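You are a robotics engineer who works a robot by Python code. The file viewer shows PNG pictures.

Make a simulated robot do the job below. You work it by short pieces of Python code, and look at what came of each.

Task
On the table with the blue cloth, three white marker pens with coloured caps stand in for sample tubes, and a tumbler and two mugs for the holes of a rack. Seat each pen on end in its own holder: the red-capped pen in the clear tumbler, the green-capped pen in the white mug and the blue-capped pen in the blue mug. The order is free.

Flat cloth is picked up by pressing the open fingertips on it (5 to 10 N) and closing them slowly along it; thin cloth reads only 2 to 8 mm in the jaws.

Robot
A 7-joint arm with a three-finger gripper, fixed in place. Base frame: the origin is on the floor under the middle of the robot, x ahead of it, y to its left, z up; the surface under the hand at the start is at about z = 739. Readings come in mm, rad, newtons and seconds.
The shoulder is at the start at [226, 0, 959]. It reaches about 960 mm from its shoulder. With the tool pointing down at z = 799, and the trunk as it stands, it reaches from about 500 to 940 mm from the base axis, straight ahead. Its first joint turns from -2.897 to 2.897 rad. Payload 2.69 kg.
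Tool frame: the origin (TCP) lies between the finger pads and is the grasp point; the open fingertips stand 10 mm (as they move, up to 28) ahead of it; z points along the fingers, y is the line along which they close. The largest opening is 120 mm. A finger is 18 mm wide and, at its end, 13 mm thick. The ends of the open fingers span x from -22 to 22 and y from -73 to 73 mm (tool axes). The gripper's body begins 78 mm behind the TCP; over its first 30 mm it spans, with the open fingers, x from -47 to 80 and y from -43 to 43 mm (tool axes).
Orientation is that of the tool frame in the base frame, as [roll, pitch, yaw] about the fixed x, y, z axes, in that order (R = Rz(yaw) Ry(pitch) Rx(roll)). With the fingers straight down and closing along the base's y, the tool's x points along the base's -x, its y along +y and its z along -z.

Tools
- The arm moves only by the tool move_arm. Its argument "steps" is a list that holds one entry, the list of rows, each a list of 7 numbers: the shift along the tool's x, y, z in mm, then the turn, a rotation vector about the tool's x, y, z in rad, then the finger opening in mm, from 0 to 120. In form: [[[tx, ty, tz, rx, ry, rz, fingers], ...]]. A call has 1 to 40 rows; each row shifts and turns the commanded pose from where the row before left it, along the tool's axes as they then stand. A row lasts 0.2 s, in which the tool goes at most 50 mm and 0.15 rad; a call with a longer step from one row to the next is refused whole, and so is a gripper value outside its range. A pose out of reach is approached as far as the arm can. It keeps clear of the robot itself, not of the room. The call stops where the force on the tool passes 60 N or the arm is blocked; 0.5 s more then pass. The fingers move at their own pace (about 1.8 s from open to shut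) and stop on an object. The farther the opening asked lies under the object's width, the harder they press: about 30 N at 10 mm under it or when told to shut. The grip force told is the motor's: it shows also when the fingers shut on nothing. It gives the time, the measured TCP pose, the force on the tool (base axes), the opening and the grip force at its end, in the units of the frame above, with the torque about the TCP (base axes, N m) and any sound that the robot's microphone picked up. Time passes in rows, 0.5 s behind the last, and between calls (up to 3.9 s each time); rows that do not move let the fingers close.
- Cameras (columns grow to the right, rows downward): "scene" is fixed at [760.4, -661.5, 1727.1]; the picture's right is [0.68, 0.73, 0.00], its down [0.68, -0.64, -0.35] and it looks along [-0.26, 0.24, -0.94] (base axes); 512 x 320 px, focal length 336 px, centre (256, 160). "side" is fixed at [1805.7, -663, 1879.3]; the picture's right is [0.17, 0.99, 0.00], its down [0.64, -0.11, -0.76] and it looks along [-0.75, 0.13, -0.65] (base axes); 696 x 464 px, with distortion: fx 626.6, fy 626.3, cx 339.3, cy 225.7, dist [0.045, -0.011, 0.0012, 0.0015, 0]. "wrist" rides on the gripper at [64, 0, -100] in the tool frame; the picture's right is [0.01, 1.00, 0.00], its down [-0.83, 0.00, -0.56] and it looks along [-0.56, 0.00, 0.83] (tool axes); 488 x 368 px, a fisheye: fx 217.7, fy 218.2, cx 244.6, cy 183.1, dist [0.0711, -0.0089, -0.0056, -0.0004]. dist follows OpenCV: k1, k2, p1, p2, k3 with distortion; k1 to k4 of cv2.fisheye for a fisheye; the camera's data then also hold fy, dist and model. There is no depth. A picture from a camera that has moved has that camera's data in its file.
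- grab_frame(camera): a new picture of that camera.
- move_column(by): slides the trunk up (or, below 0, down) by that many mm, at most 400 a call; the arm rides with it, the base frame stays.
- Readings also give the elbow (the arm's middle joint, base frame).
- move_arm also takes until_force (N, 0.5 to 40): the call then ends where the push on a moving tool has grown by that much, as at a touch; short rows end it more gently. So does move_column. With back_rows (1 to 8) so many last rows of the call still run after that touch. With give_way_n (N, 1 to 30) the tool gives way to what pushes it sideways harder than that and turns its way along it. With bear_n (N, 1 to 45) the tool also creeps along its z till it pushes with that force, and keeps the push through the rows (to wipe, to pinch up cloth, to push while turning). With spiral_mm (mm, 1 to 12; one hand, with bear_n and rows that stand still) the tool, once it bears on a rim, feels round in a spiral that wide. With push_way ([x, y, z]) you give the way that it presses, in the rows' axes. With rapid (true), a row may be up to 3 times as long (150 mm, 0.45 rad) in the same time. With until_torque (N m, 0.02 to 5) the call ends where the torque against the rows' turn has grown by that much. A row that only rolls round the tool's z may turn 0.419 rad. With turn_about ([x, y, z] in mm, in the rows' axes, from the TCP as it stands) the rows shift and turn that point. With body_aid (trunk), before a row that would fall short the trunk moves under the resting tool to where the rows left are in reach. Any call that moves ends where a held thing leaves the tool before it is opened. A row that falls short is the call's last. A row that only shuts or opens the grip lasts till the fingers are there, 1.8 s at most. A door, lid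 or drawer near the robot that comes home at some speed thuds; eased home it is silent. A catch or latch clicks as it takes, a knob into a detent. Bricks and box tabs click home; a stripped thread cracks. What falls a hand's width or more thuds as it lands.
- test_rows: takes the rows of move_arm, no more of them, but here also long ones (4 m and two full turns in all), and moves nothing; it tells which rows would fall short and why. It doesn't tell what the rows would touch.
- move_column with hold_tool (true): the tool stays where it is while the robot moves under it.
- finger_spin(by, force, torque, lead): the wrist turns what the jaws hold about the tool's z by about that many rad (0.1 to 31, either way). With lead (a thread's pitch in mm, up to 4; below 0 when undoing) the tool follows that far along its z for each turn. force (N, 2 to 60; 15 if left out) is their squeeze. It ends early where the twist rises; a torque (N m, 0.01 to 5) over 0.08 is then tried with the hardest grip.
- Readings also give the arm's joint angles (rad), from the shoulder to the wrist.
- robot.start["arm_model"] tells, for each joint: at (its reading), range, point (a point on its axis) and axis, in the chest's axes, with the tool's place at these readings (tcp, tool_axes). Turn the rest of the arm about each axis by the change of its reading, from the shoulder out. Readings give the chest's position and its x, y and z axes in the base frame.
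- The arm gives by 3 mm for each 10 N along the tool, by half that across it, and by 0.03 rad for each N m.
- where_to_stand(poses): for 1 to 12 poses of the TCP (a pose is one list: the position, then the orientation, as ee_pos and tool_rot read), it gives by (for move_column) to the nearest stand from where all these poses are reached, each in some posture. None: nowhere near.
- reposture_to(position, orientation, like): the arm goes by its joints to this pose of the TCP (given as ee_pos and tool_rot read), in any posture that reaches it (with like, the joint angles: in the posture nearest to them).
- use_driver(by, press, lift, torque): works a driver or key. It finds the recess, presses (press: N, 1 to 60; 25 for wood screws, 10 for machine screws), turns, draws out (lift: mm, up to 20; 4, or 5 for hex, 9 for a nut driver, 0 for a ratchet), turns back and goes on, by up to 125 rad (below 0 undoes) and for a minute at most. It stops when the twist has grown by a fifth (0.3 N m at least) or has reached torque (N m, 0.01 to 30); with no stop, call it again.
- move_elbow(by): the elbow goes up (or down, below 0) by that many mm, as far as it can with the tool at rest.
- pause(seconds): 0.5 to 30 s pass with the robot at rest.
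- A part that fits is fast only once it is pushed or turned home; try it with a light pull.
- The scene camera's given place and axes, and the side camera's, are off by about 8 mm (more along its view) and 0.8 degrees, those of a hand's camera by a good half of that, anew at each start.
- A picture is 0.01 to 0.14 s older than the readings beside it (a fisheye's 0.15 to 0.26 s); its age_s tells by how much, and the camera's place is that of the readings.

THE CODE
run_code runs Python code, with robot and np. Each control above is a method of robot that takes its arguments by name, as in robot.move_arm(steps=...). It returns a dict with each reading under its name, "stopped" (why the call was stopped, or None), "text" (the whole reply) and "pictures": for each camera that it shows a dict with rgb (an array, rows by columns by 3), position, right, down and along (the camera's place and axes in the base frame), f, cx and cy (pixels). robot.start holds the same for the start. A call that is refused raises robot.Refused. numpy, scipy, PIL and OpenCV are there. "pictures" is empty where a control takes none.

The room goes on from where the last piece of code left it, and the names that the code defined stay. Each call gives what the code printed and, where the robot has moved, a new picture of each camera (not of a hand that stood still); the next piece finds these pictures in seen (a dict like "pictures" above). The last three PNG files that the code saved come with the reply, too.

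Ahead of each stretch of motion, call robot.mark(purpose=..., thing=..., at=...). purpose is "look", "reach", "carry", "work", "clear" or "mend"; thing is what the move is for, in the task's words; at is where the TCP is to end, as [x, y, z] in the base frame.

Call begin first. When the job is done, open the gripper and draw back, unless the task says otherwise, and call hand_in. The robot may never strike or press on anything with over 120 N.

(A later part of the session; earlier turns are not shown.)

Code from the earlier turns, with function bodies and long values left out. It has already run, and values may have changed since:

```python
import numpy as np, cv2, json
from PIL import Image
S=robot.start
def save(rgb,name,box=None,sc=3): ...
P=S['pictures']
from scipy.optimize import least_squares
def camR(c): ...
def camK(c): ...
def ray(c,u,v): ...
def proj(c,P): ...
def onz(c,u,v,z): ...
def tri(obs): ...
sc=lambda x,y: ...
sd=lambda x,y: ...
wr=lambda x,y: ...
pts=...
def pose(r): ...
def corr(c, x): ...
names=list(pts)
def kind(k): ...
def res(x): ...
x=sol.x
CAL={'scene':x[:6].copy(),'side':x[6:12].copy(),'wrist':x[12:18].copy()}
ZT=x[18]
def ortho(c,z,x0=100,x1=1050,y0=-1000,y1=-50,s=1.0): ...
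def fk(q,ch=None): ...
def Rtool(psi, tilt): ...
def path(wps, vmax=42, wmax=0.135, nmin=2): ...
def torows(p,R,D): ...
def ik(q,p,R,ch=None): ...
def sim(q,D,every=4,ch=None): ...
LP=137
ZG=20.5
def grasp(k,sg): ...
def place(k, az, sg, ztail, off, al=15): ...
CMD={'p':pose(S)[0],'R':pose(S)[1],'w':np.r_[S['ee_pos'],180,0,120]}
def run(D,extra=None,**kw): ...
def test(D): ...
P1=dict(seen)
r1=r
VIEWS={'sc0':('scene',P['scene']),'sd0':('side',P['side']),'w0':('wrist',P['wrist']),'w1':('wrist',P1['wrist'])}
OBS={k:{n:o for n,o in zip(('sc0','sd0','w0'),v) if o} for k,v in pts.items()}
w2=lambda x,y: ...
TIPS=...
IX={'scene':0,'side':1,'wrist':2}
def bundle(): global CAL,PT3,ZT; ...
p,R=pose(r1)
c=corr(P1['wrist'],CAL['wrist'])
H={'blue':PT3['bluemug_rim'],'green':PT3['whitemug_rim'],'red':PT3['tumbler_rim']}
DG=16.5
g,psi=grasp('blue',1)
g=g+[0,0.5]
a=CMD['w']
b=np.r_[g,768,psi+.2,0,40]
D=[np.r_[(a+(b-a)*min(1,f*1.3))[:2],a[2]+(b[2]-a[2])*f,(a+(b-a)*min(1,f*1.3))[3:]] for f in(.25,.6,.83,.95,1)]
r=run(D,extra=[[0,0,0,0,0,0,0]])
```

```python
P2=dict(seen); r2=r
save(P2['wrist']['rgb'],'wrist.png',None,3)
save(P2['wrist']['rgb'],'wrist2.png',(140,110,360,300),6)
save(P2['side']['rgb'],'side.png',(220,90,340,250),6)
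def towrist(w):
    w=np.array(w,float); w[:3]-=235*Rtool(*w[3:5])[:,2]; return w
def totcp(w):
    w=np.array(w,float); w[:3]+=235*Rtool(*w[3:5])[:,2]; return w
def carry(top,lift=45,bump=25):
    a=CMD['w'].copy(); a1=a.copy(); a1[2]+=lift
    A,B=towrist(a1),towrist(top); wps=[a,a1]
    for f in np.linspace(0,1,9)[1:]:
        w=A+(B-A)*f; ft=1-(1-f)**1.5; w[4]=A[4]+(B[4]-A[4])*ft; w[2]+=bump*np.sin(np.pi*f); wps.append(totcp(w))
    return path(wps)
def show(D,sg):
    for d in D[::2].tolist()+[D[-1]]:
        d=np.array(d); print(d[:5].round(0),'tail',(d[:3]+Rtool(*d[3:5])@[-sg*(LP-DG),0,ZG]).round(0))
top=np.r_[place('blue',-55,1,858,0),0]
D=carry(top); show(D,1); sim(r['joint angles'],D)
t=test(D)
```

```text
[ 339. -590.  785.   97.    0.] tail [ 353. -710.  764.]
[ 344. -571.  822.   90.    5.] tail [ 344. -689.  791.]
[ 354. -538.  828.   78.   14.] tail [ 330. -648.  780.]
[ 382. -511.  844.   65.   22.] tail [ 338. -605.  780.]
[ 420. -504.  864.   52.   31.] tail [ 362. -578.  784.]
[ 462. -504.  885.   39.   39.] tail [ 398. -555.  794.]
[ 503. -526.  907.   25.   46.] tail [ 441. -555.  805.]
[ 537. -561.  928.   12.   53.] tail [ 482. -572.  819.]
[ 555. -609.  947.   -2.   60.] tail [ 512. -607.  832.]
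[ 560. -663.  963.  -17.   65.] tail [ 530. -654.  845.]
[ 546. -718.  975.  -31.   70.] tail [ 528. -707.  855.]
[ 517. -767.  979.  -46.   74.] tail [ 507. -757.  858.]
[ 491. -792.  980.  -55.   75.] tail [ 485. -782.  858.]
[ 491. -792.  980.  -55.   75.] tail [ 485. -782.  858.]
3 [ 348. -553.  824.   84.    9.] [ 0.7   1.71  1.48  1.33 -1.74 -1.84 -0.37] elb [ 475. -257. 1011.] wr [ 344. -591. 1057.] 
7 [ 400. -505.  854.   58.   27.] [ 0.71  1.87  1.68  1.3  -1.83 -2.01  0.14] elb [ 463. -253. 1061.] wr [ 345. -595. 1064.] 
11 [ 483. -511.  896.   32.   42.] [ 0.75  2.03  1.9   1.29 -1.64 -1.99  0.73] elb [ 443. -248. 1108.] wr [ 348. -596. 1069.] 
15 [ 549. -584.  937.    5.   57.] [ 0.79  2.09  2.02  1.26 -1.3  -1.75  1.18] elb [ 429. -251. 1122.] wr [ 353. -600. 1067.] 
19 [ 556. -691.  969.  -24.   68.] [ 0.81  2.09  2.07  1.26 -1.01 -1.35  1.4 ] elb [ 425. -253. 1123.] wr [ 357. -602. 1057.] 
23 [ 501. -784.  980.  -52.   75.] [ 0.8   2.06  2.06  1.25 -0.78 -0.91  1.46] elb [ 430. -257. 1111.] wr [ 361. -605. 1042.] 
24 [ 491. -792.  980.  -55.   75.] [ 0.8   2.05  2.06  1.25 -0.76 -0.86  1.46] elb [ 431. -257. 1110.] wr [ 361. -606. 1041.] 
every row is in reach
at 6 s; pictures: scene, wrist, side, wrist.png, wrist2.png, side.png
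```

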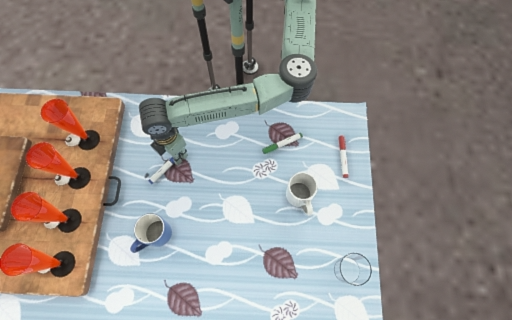

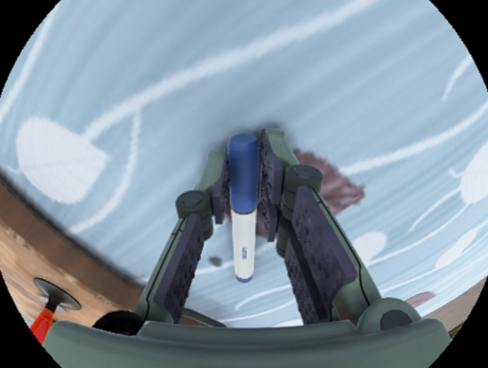

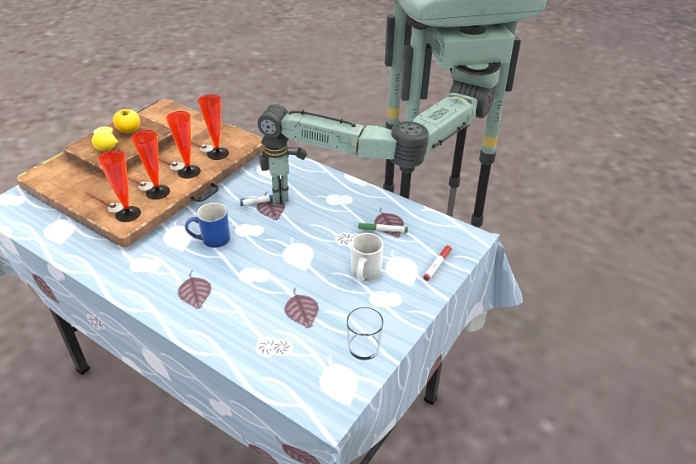

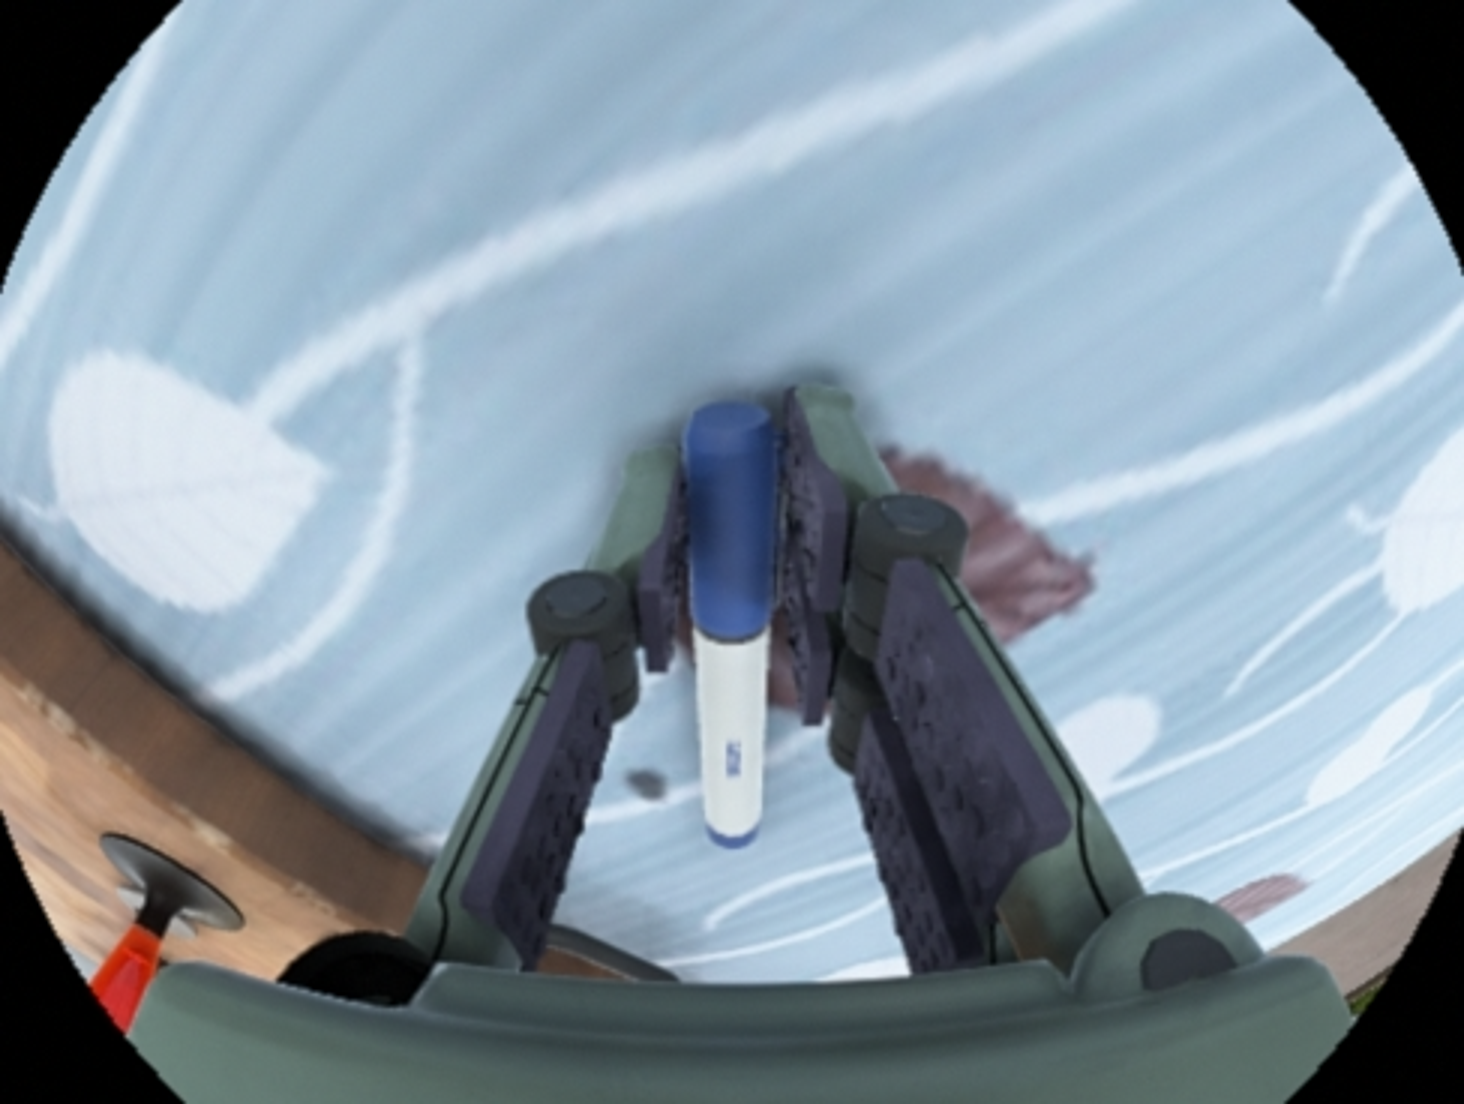

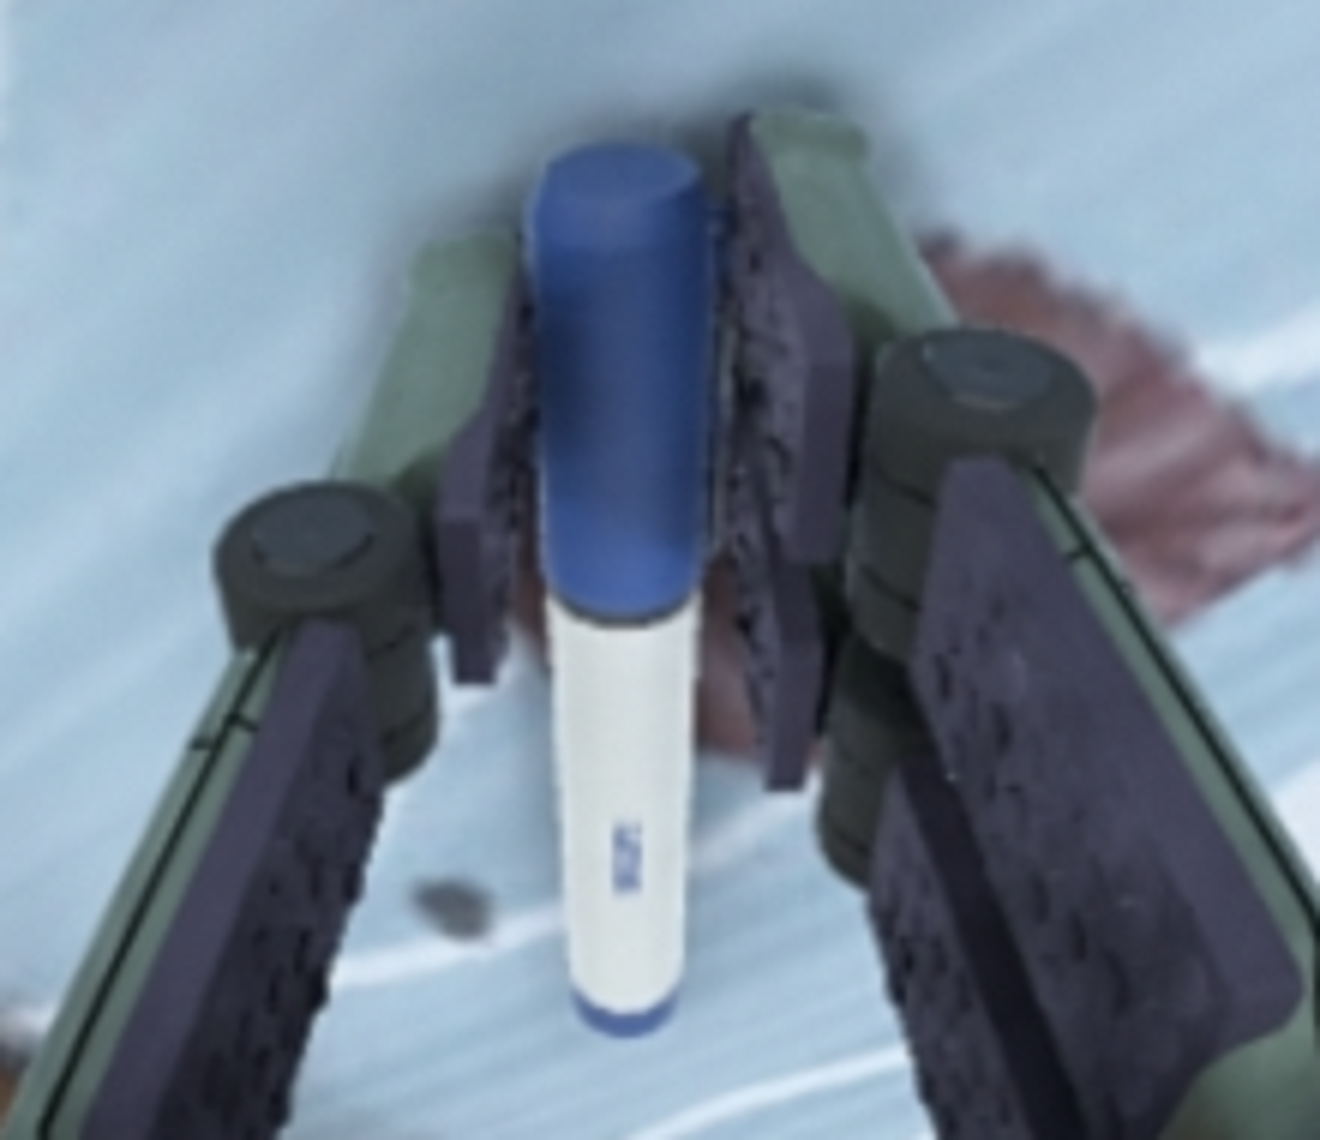

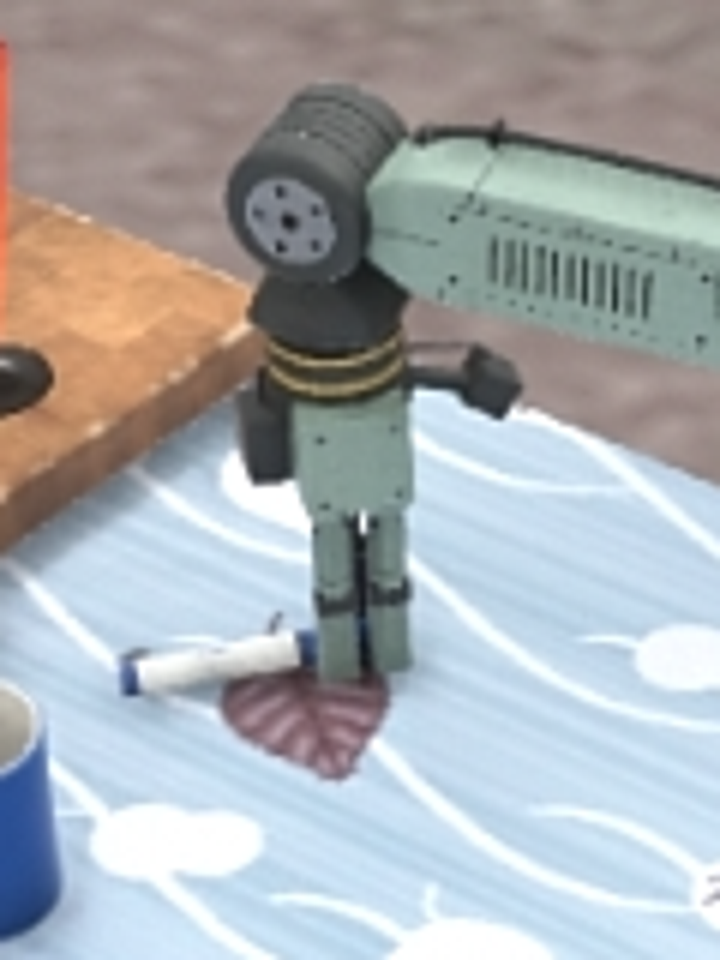

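```python
def carry(top,lift=45,bump=25,pw=1.0,py=1.0):
    a=CMD['w'].copy(); a1=a.copy(); a1[2]+=lift
    A,B=towrist(a1),towrist(top); wps=[a]
    for f in np.linspace(0,1,9)[1:]:
        w=A+(B-A)*f; w[4]=A[4]+(B[4]-A[4])*f**pw; w[3]=A[3]+(B[3]-A[3])*(1-(1-f)**py); w[2]+=bump*np.sin(np.pi*f**1.5); wps.append(totcp(w))
    a2=a+(wps[1]-a)*.2; a2[2]=a[2]+lift*.65; wps.insert(1,a2)
    return path(wps)
def show(D,sg,k):
    for d in D:
        d=np.array(d); tl=d[:3]+Rtool(*d[3:5])@[-sg*(LP-DG),0,ZG]; print(d[:5].round(0),'tail',tl.round(0),'to holder',np.linalg.norm((tl-H[k])[:2]).round(0))
ZG=22
top=np.r_[place('blue',-55,1,862,0),0]
D=carry(top,lift=50,bump=55,pw=1.0,py=1.3); show(D,1,'blue'); sim(r['joint angles'],D)
t=test(D)
```

```text
[ 341. -587.  784.   95.    1.] tail [ 350. -707.  761.] to holder 154.0
[ 344. -580.  806.   90.    3.] tail [ 343. -699.  778.] to holder 165.0
[ 347. -569.  817.   82.    5.] tail [ 331. -686.  784.] to holder 181.0
[ 351. -559.  825.   75.    8.] tail [ 322. -671.  786.] to holder 197.0
[ 359. -551.  832.   68.   11.] tail [ 316. -657.  787.] to holder 211.0
[ 370. -543.  839.   61.   14.] tail [ 316. -641.  788.] to holder 220.0
[ 385. -538.  845.   54.   17.] tail [ 320. -626.  789.] to holder 227.0
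[ 399. -537.  852.   47.   20.] tail [ 327. -614.  791.] to holder 231.0
[ 416. -539.  861.   40.   23.] tail [ 337. -604.  794.] to holder 232.0
[ 433. -542.  871.   33.   26.] tail [ 350. -595.  799.] to holder 231.0
[ 450. -546.  882.   26.   29.] tail [ 364. -587.  804.] to holder 230.0
[ 466. -556.  893.   19.   32.] tail [ 381. -585.  810.] to holder 223.0
[ 482. -570.  904.   12.   35.] tail [ 398. -587.  816.] to holder 213.0
[ 496. -586.  915.    5.   38.] tail [ 415. -592.  823.] to holder 203.0
[ 508. -605.  926.   -2.   42.] tail [ 433. -601.  830.] to holder 188.0
[ 517. -626.  937.   -9.   45.] tail [ 449. -615.  836.] to holder 171.0
[ 521. -648.  947.  -16.   49.] tail [ 461. -631.  842.] to holder 154.0
[ 523. -673.  957.  -23.   52.] tail [ 471. -651.  848.] to holder 132.0
[ 524. -697.  965.  -30.   56.] tail [ 482. -673.  853.] to holder 109.0
[ 521. -722.  972.  -36.   60.] tail [ 487. -697.  856.] to holder 85.0
[ 512. -746.  977.  -43.   64.] tail [ 488. -724.  859.] to holder 59.0
[ 503. -768.  981.  -49.   69.] tail [ 488. -751.  861.] to holder 32.0
[ 495. -783.  983.  -53.   73.] tail [ 486. -771.  862.] to holder 11.0
[ 490. -791.  984.  -55.   75.] tail [ 485. -782.  862.] to holder 0.0
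3 [ 351. -559.  825.   75.    8.] [ 0.7   1.71  1.49  1.33 -1.72 -1.83 -0.22] elb [ 474. -258. 1012.] wr [ 343. -592. 1058.] 
7 [ 399. -537.  852.   47.   20.] [ 0.71  1.79  1.54  1.29 -1.66 -1.98  0.34] elb [ 468. -257. 1037.] wr [ 345. -595. 1074.] 
11 [ 466. -556.  893.   19.   32.] [ 0.72  1.89  1.64  1.27 -1.46 -1.96  0.93] elb [ 460. -252. 1070.] wr [ 348. -596. 1092.] 
15 [ 517. -626.  937.   -9.   45.] [ 0.74  1.97  1.73  1.23 -1.22 -1.71  1.42] elb [ 450. -251. 1092.] wr [ 353. -599. 1103.] 
19 [ 521. -722.  972.  -36.   60.] [ 0.74  1.97  1.78  1.23 -0.98 -1.3   1.67] elb [ 449. -252. 1092.] wr [ 356. -602. 1090.] 
23 [ 490. -791.  984.  -55.   75.] [ 0.74  1.92  1.83  1.25 -0.65 -0.96  1.61] elb [ 454. -256. 1074.] wr [ 360. -604. 1045.] 
every row is in reach
at 6 s; pictures: scene, wrist, side
```

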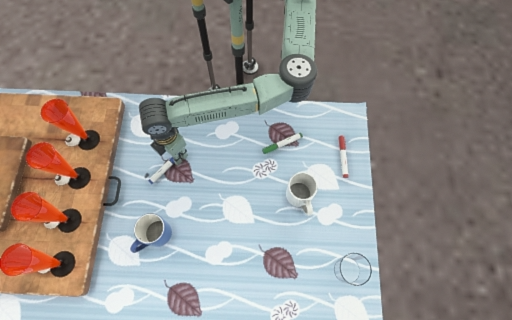

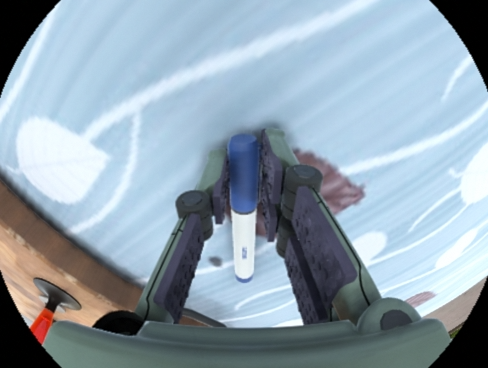

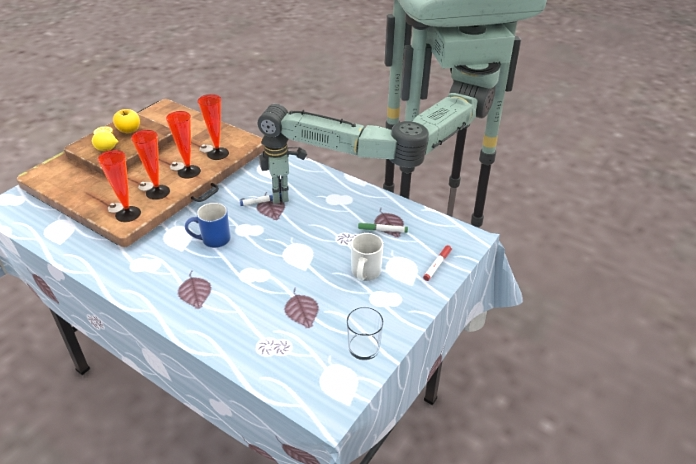

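```python
robot.mark(purpose='carry',thing='blue-capped pen',at=[float(v) for v in place('blue',-55,1,748,-4)[:3]])
r=run(D)
```

```text
time_s: 11.0
ee_pos: [487.3, -791.3, 984.7]
tool_rot: [3.131, -1.31, -0.951]
force: [1.0, 0.3, 0.1]
moment: [0.0, -0.02, -0.02]
gripper_width: 20.3
grip_force: 26.3
joint angles: [0.73, 1.852, 1.721, 1.257, -0.59, -1.0, 1.676]
elbow: [464.4, -256.6, 1052.2]
joints allow a turn about the tool's z of: [1.571, -6.283]
trunk travel left (down, up): [-536.0, 78.0]
chest position: [125.5, -0.6, 958.1]
chest axes: [[1.0, 0.0, -0.0001], [0.0, 1.0, 0.0], [0.0001, 0.0, 1.0]]
err [-3.18 -0.68  0.61] [-2.4   1.66 -1.3 ] stopped None
at 11 s; pictures: scene, wrist, side
```

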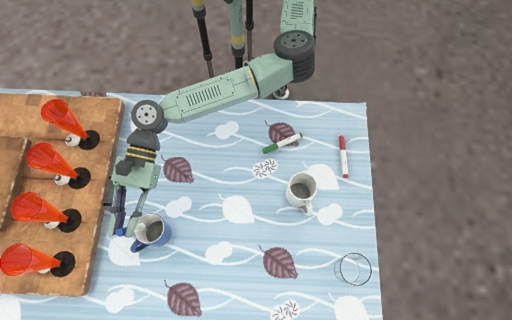

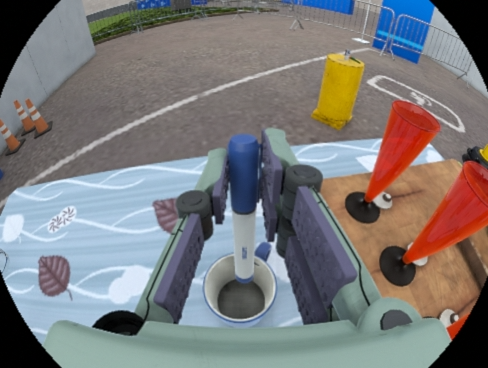

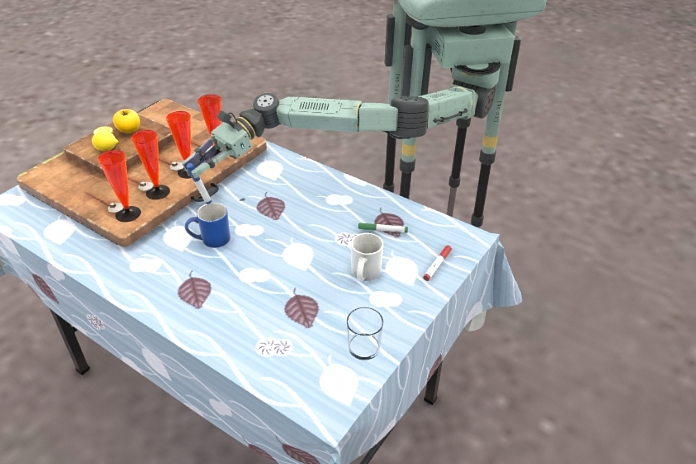

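```python
P3=dict(seen); r3=r
def overlay(pics,r,k,sg,cam,box,scale,name):
    c=corr(pics[cam],CAL[cam]); im=Image.fromarray(np.asarray(pics[cam]['rgb']).astype(np.uint8)).crop(box)
    im=np.array(im.resize((im.width*scale,im.height*scale),Image.BICUBIC))
    f=lambda Pn:((proj(c,Pn)+.5-box[:2])*scale).round().astype(int)
    a=np.linspace(0,2*np.pi,24,endpoint=False)
    for u in f(H[k]+40*np.stack([np.cos(a),np.sin(a),0*a],1)): cv2.circle(im,tuple(int(v) for v in u),2,(255,0,0),-1)
    p,R=pose(r)
    for u in f([p+R@[-sg*(LP-DG),0,ZG],p+R@[sg*DG,0,ZG]]): cv2.circle(im,tuple(int(v) for v in u),3,(255,255,0),-1)
    Image.fromarray(im).save(name)
overlay(P3,r,'blue',1,'wrist',(0,120,488,368),3,'wrist.png')
overlay(P3,r,'blue',1,'wrist',(180,220,300,340),8,'wrist2.png')
overlay(P3,r,'blue',1,'side',(160,110,280,260),7,'side.png')
```

```text
at 11 s; pictures: wrist.png, wrist2.png, side.png
```

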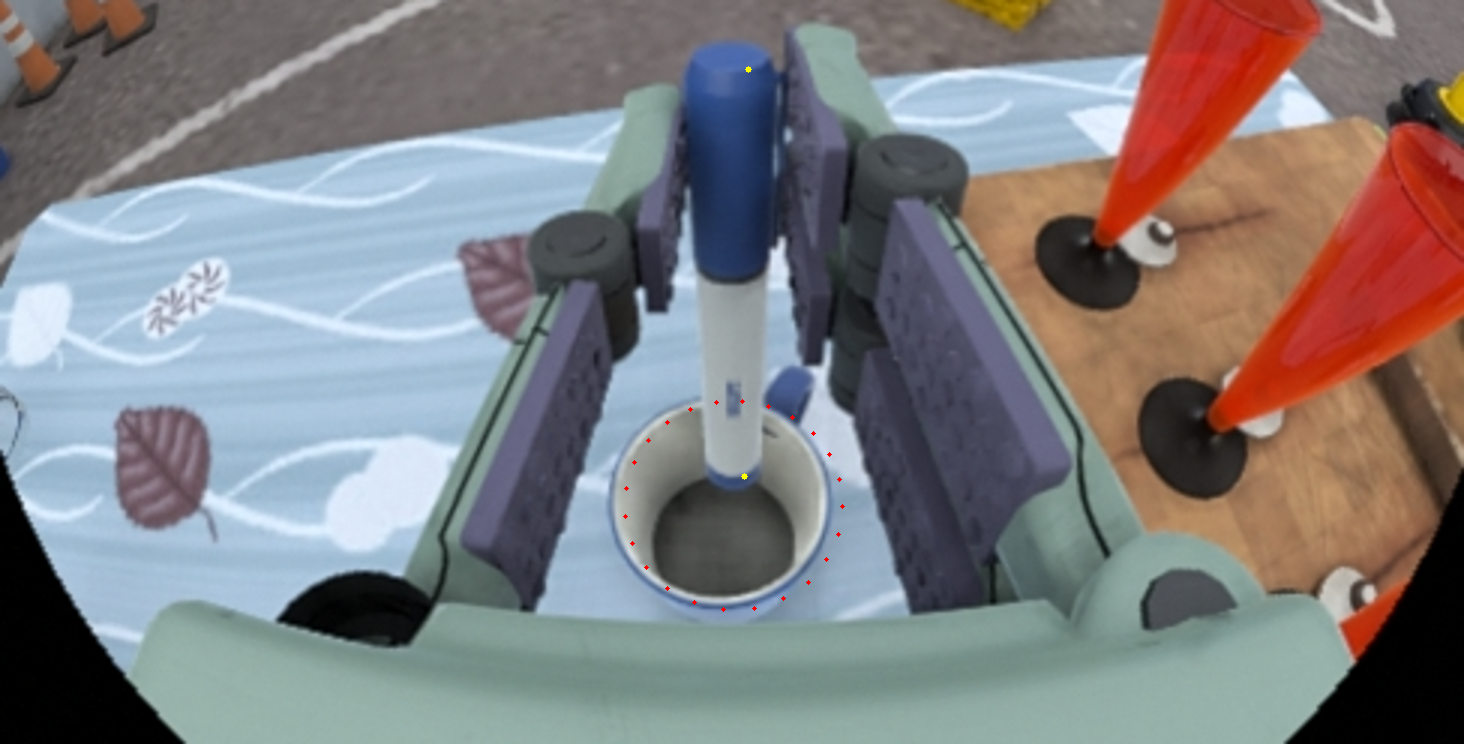

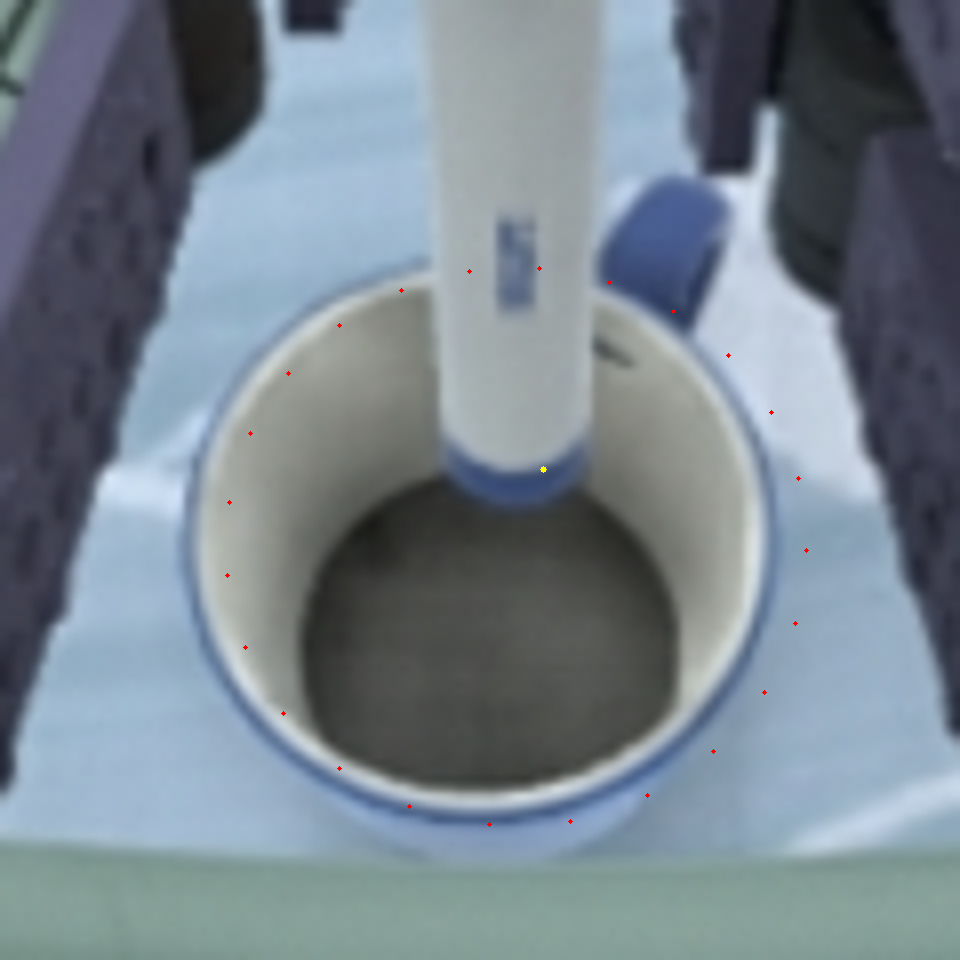

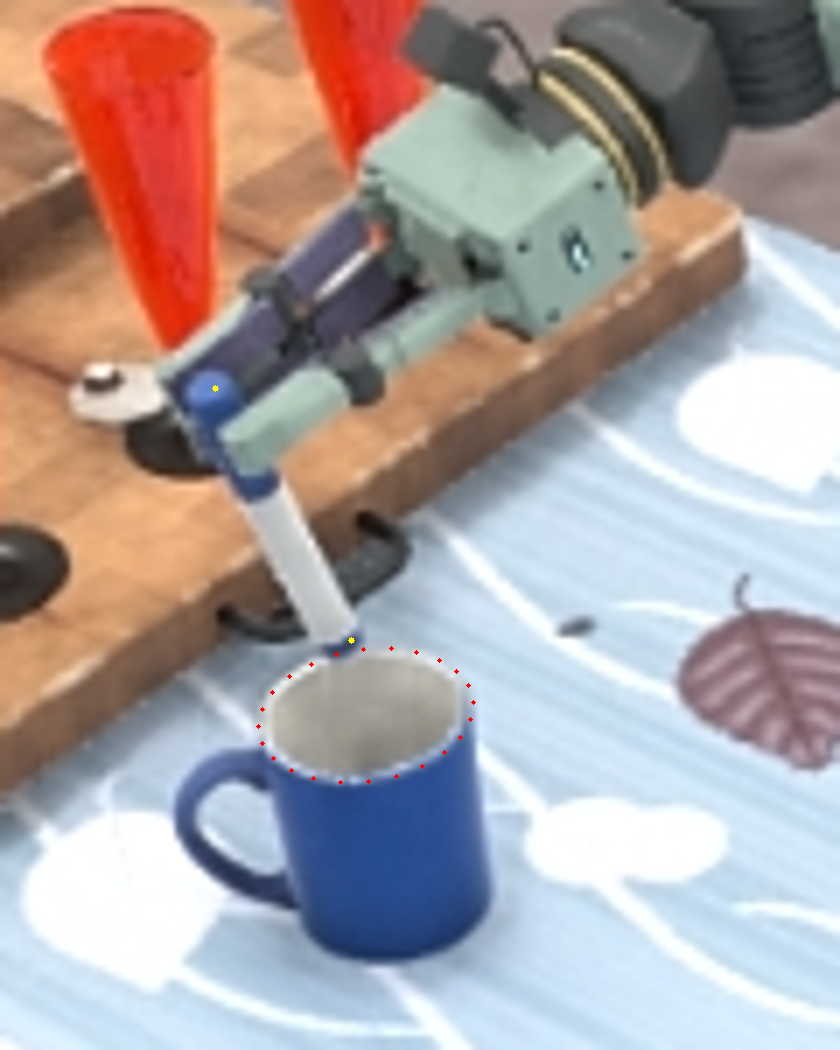

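```python
VIEWS['w2']=('wrist',P2['wrist']); VIEWS['w3']=('wrist',P3['wrist'])
for k,o in {'spot':wr(647,785),'wleaftip':wr(333,472),'leaf1tip':wr(1098,577),'curl1':wr(709,928),'curl2':wr(1330,301),'curl3':wr(1228,697),'wstem2':wr(1350,508)}.items(): OBS[k]['w2']=o
w3=lambda x,y:(x/3-.5,120+y/3-.5); w8=lambda x,y:(180+x/8-.5,220+y/8-.5); s7=lambda x,y:(160+x/7-.5,110+y/7-.5)
OBS['leaf3stem']['w3']=w3(215,541); OBS['leaf3tip']['w3']=w3(119,409)
def fitcircle(c,uv,z):
    Q=np.array([onz(c,*u,z)[:2] for u in uv]); s=least_squares(lambda a:np.linalg.norm(Q-a[:2],axis=1)-a[2],np.r_[Q.mean(0),40]); return s.x
rim=[w8(*u) for u in[(182,540),(776,540),(480,827),(400,268),(250,352),(700,345),(262,738),(700,735)]]
flo=[w8(*u) for u in[(301,650),(680,650),(400,494),(600,506),(335,555),(650,560)]]
c=corr(P3['wrist'],CAL['wrist']); m=fitcircle(c,rim,H['blue'][2]); OBS['bluemug_rim']['w3']=tuple(proj(c,np.r_[m[:2],H['blue'][2]])[0])
bundle()
c=corr(P3['wrist'],CAL['wrist']); cs=corr(P3['side'],CAL['side']); p,R=pose(r3)
print('rim',fitcircle(c,rim,PT3['bluemug_rim'][2]),'floor',fitcircle(c,flo,ZT+6))
for n,a,b in(('tail',w8(517,458),s7(344,642)),('cap',w3(730,57),s7(211,384))):
    t_,e=tri([(c,a),(cs,b)]); print(n,t_,e,R.T@(t_-p))
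```

```text
131.5282243325752 250 [(array([-0.33,  8.43,  3.26]), array([-1.14,  0.38, -0.39])), (array([-5.56,  1.08,  2.66]), array([-0.15,  0.16,  0.33])), (array([-1.08, -4.46,  5.54]), array([0.17, 0.06, 0.24]))] table 736.4383892518006 tip 29.799771277991947
blue_cap [ 337.85 -573.39  745.46]
blue_end [ 353.39 -707.81  745.37]
blue_joint [ 343.98 -622.08  746.24]
green_cap [ 508.66 -389.64  745.56]
green_joint [ 522.17 -340.83  745.48]
green_end [ 549.48 -258.9   745.58]
red_cap [ 635.85 -169.02  745.38]
red_joint [ 671.17 -200.76  745.39]
red_end [ 737.68 -261.28  745.07]
bluemug_rim [ 487.71 -779.05  835.08]
whitemug_rim [ 676.53 -401.81  830.24]
tumbler_rim [ 920.81 -458.55  829.9 ]
rim [ 487.8  -779.17   40.16] floor [ 487.89 -780.47   34.18]
tail [ 483.63 -782.31  865.89] [0.3, 0.3] [-117.23   -2.46   21.48]
cap [ 503.8  -809.66  999.03] [0.7, 0.7] [20.17 -2.98 19.97]
at 11 s; pictures: none, as the robot has not moved
```

```python
PEN={k:(PT3[k+'_cap'],PT3[k+'_end']) for k in('blue','green','red')}
H={'blue':PT3['bluemug_rim'],'green':PT3['whitemug_rim'],'red':PT3['tumbler_rim']}
def line(d,fs,lead=1.0,grip=None):
    a=CMD['w'].copy(); out=[]
    for f in fs:
        w=a.copy(); w[:2]+=np.array(d[:2])*min(1,f*lead); w[2]+=d[2]*f
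        if grip is not None: w[5]=grip
        out.append(w)
    return out
r=run(line([0.6,6.1,-110],(.14,.4,.67,.88,1),lead=1.6))
if r['stopped'] is None and np.linalg.norm(r['force'])<2.5:
    r=run(line([0,0,-8],(.25,.5,.75,1)),until_force=2.5)
```

```text
time_s: 12.4
ee_pos: [489.7, -785.1, 874.5]
tool_rot: [3.125, -1.31, -0.945]
force: [0.2, -0.5, -0.7]
moment: [0.0, -0.03, 0.03]
gripper_width: 20.3
grip_force: 26.6
joint angles: [0.719, 1.716, 1.827, 1.314, -0.387, -1.0, 1.484]
elbow: [474.4, -260.7, 1002.6]
joints allow a turn about the tool's z of: [1.92, -6.283]
trunk travel left (down, up): [-536.0, 78.0]
chest position: [125.6, -0.2, 957.2]
chest axes: [[1.0, 0.0, 0.0001], [0.0, 1.0, -0.0001], [-0.0001, 0.0001, 1.0]]
err [-1.38 -0.58  0.41] [-3.3   2.91 -1.1 ] stopped None
time_s: 13.5
ee_pos: [488.9, -786.2, 866.6]
tool_rot: [3.125, -1.31, -0.947]
force: [-0.1, -0.6, 1.0]
moment: [0.05, 0.0, 0.0]
gripper_width: 20.3
grip_force: 25.8
joint angles: [0.721, 1.703, 1.831, 1.307, -0.374, -0.997, 1.477]
elbow: [469.4, -262.6, 997.5]
joints allow a turn about the tool's z of: [1.92, -6.283]
trunk travel left (down, up): [-536.0, 78.0]
chest position: [125.6, -0.2, 957.2]
chest axes: [[1.0, 0.0, 0.0], [0.0, 1.0, 0.0001], [0.0, -0.0001, 1.0]]
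err [-2.18 -1.68  0.51] [-3.3   2.91 -3.1 ] stopped None
at 14 s; pictures: scene, wrist, side
```

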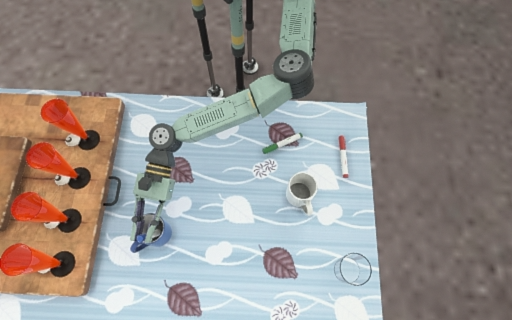

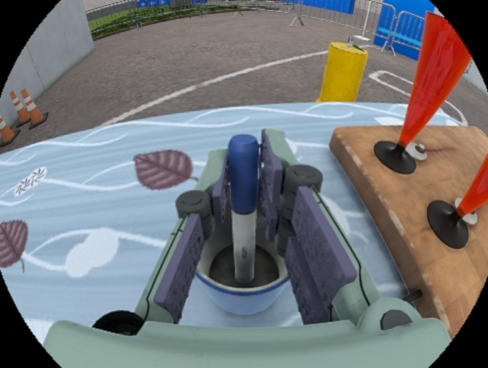

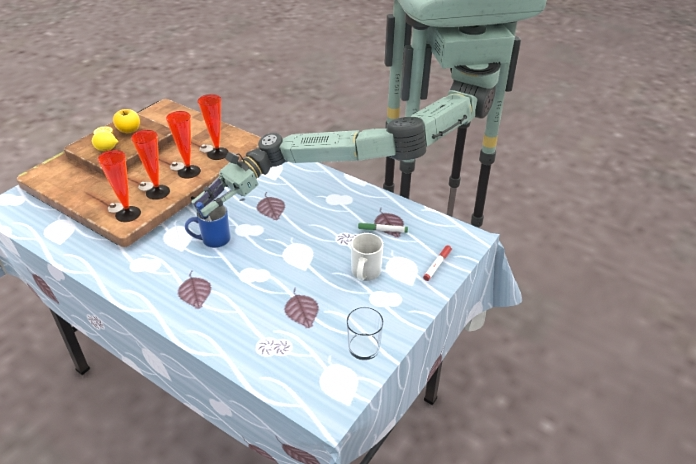

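```python
P4=dict(seen); r4=r
overlay(P4,r,'blue',1,'wrist',(150,110,340,330),5,'wrist.png')
overlay(P4,r,'blue',1,'side',(170,140,290,260),8,'side.png')
DG=15
g,psi=grasp('green',-1); print(g,psi)
def transit(a,pre,bump=30,n=8,pw=1.0):
    A,B=towrist(a),towrist(pre); wps=[]
    for f in np.linspace(0,1,n+1):
        w=A+(B-A)*f; w[4]=A[4]+(B[4]-A[4])*(1-(1-f)**pw); w[2]+=bump*np.sin(np.pi*f); wps.append(totcp(w))
    return wps
a=CMD['w'].copy(); a[5]=50
b=a.copy(); b[:3]+=Rtool(*a[3:5])@[40,0,-35]
pre=np.r_[g,825,psi,0,50]
D=path([a]+transit(b,pre,bump=45,pw=1.3)); print(D.round(0)); sim(r['joint angles'],D)
```

```text
[ 513.13 -375.32] 72.6613917332128
[[ 486. -781.  881.  -55.   75.   50.]
 [ 479. -771.  909.  -55.   75.   50.]
 [ 493. -738.  909.  -51.   72.   50.]
 [ 514. -713.  902.  -45.   67.   50.]
 [ 531. -685.  896.  -39.   63.   50.]
 [ 545. -653.  890.  -33.   59.   50.]
 [ 555. -620.  885.  -27.   54.   50.]
 [ 559. -588.  880.  -21.   50.   50.]
 [ 561. -556.  875.  -14.   46.   50.]
 [ 562. -527.  871.   -8.   41.   50.]
 [ 559. -499.  867.   -2.   37.   50.]
 [ 553. -474.  863.    4.   33.   50.]
 [ 546. -453.  859.   11.   29.   50.]
 [ 537. -434.  855.   17.   25.   50.]
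 [ 529. -419.  851.   24.   22.   50.]
 [ 520. -407.  847.   30.   18.   50.]
 [ 513. -398.  843.   37.   14.   50.]
 [ 508. -391.  839.   44.   11.   50.]
 [ 505. -387.  836.   50.    8.   50.]
 [ 504. -383.  832.   57.    5.   50.]
 [ 506. -379.  829.   64.    2.   50.]
 [ 510. -377.  826.   70.    1.   50.]
 [ 513. -375.  825.   73.    0.   50.]]
3 [ 514. -713.  902.  -45.   67.] [ 0.6   1.82  1.75  1.5  -0.63 -1.23  1.53] elb [ 495. -227. 1041.] wr [ 360. -559.  993.] 
7 [ 559. -588.  880.  -21.   50.] [ 0.46  1.84  1.65  1.59 -0.97 -1.6   1.44] elb [ 521. -188. 1051.] wr [ 391. -525. 1032.] 
11 [ 553. -474.  863.    4.   33.] [ 0.32  1.79  1.51  1.68 -1.27 -1.88  1.14] elb [ 547. -145. 1038.] wr [ 424. -484. 1059.] 
15 [ 520. -407.  847.   30.   18.] [ 0.2   1.68  1.37  1.76 -1.51 -1.99  0.69] elb [ 569. -106. 1003.] wr [ 458. -443. 1071.] 
19 [ 504. -383.  832.   57.    5.] [ 0.08  1.56  1.28  1.84 -1.62 -1.93  0.22] elb [581. -64. 965.] wr [ 493. -400. 1067.] 
22 [ 513. -375.  825.   73.    0.] [ 0.01  1.52  1.26  1.87 -1.61 -1.88 -0.01] elb [585. -38. 950.] wr [ 513. -375. 1060.]
at 14 s; pictures: wrist.png, side.png
```

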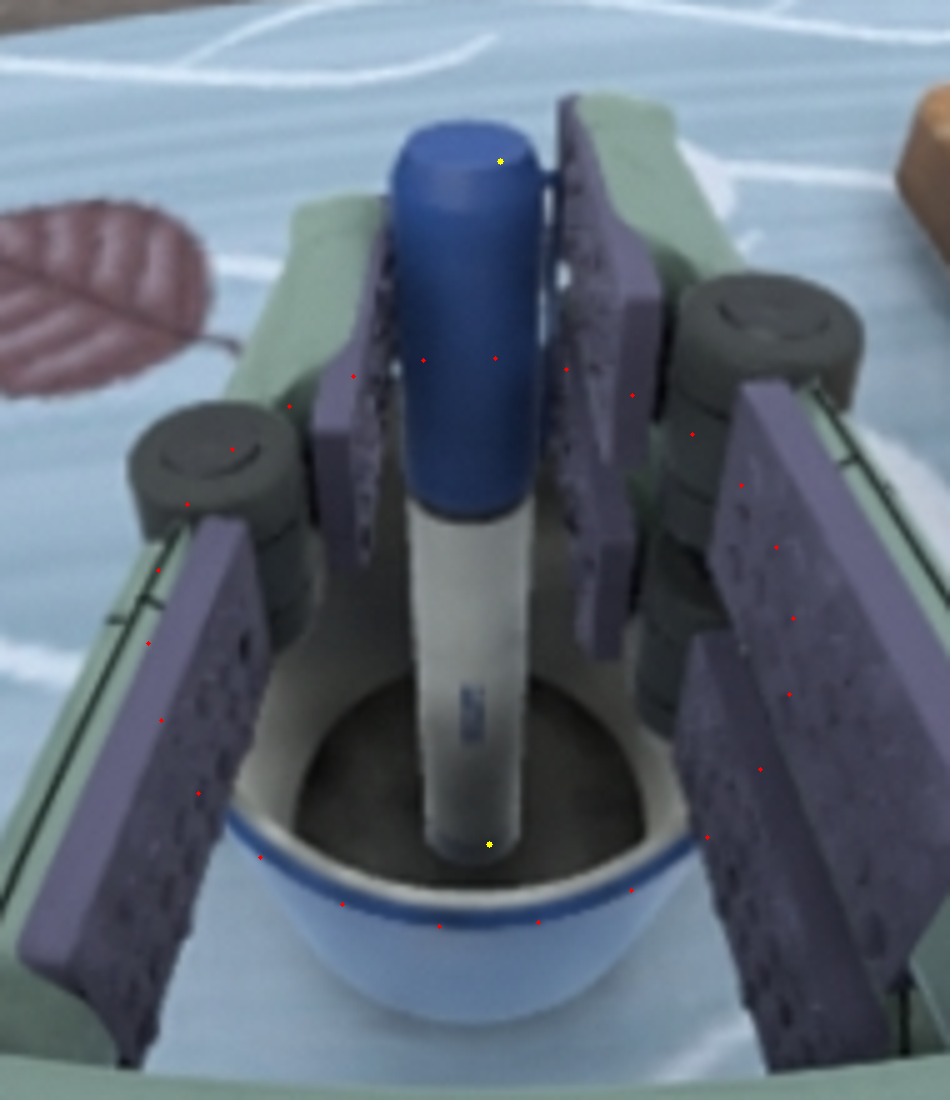

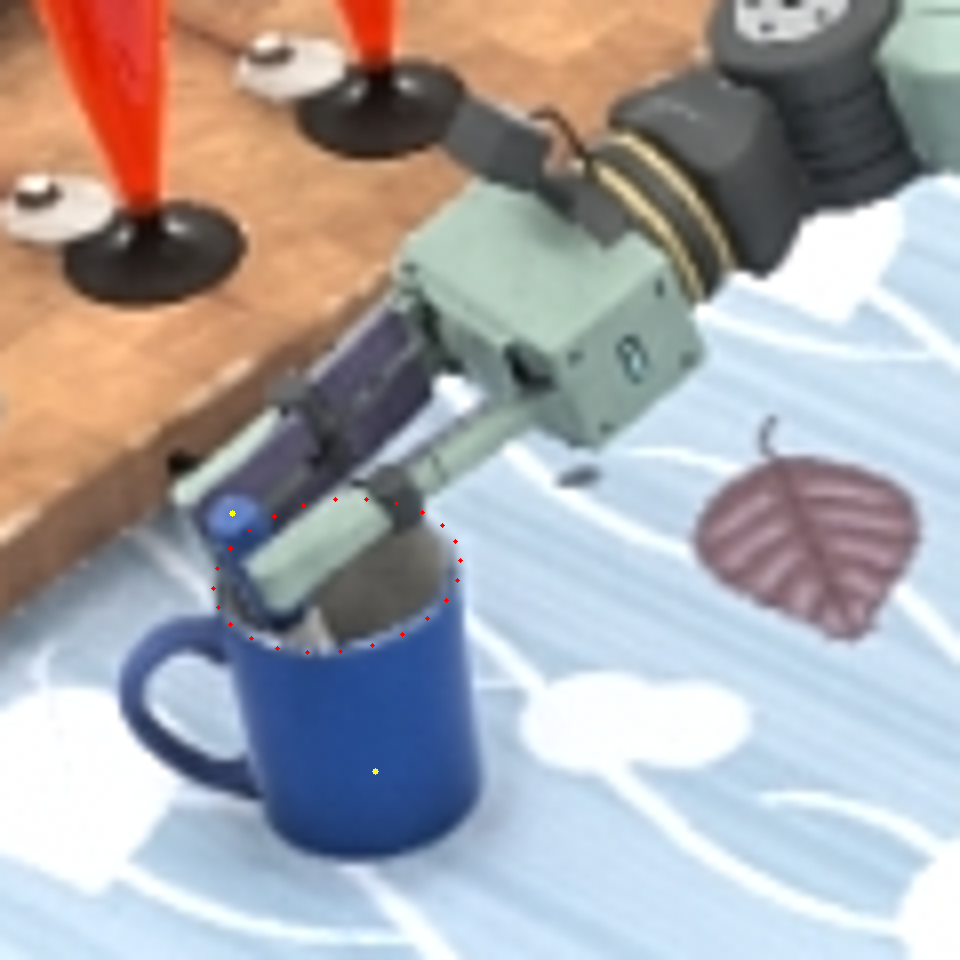

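```python
a=CMD['w'].copy(); a[5]=46
b=a.copy(); b[:3]+=Rtool(*a[3:5])@[28,0,-42]
robot.mark(purpose='clear',thing='blue-capped pen',at=[float(v) for v in b[:3]])
r=run([a,a+(b-a)*.4,b])
pre=np.r_[g,825,psi,0,46]
D=path(transit(b,pre,bump=50,pw=1.3))
t=test(D)
if 'every row is in reach' in t['text'] and r['stopped'] is None:
    robot.mark(purpose='reach',thing='green-capped pen',at=[float(g[0]),float(g[1]),768.])
    r=run(D)
```

```text
time_s: 15.2
ee_pos: [472.0, -758.5, 903.1]
tool_rot: [3.127, -1.308, -0.948]
force: [0.0, -0.2, -0.8]
moment: [0.0, 0.01, 0.01]
gripper_width: 45.8
grip_force: 0.0
joint angles: [0.66, 1.773, 1.782, 1.464, -0.426, -1.091, 1.492]
elbow: [487.5, -242.9, 1024.3]
joints allow a turn about the tool's z of: [1.92, -6.283]
trunk travel left (down, up): [-536.0, 78.0]
chest position: [125.7, -0.4, 957.1]
chest axes: [[1.0, 0.0, -0.0001], [0.0, 1.0, 0.0002], [0.0001, -0.0002, 1.0]]
err [ 0.03 -1.27 -0.9 ] [-1.38  3.66 -2.16] stopped None
every row is in reach
time_s: 19.8
ee_pos: [512.5, -376.0, 824.5]
tool_rot: [3.141, 0.001, 1.268]
force: [-1.1, -0.1, -0.3]
moment: [-0.02, -0.02, 0.0]
gripper_width: 45.8
grip_force: 0.1
joint angles: [-0.04, 1.766, 1.45, 1.878, -1.792, -1.621, 0.019]
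elbow: [580.4, -18.4, 1033.7]
joints allow a turn about the tool's z of: [2.967, -3.142]
trunk travel left (down, up): [-536.0, 78.0]
chest position: [125.5, 0.6, 959.7]
chest axes: [[1.0, 0.0, -0.0001], [0.0, 1.0, -0.0001], [0.0001, 0.0001, 1.0]]
err [-0.63 -0.68 -0.5 ] [-1.13 -0.27 -0.18] stopped None
at 20 s; pictures: scene, wrist, side
```

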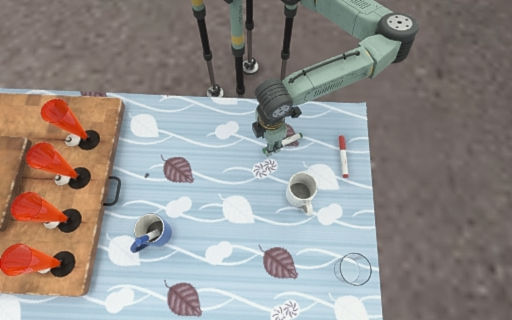

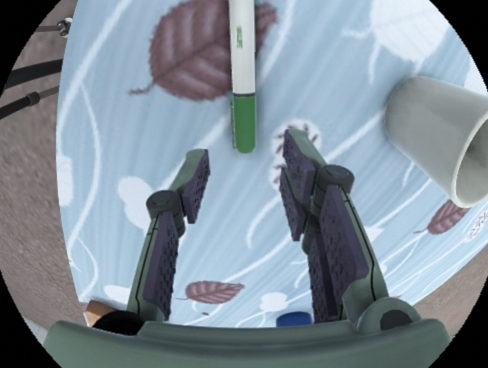

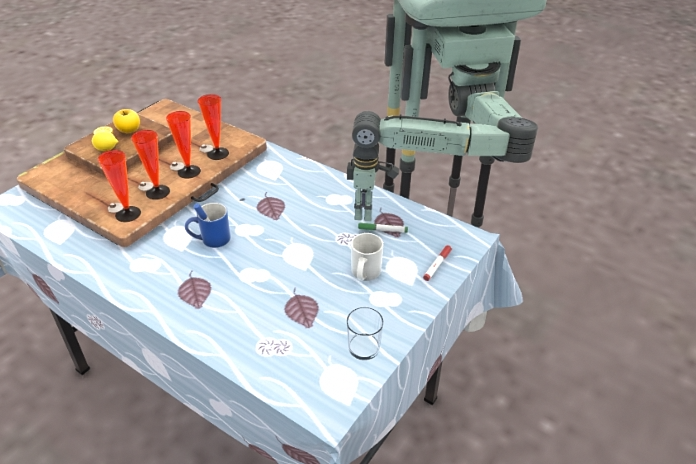

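```python
P5=dict(seen); r5=r
save(P5['wrist']['rgb'],'wrist.png',None,3)
save(P5['wrist']['rgb'],'wrist2.png',(170,0,330,180),6)
save(P5['side']['rgb'],'side.png',(170,150,430,290),5)
```

```text
at 20 s; pictures: wrist.png, wrist2.png, side.png
```

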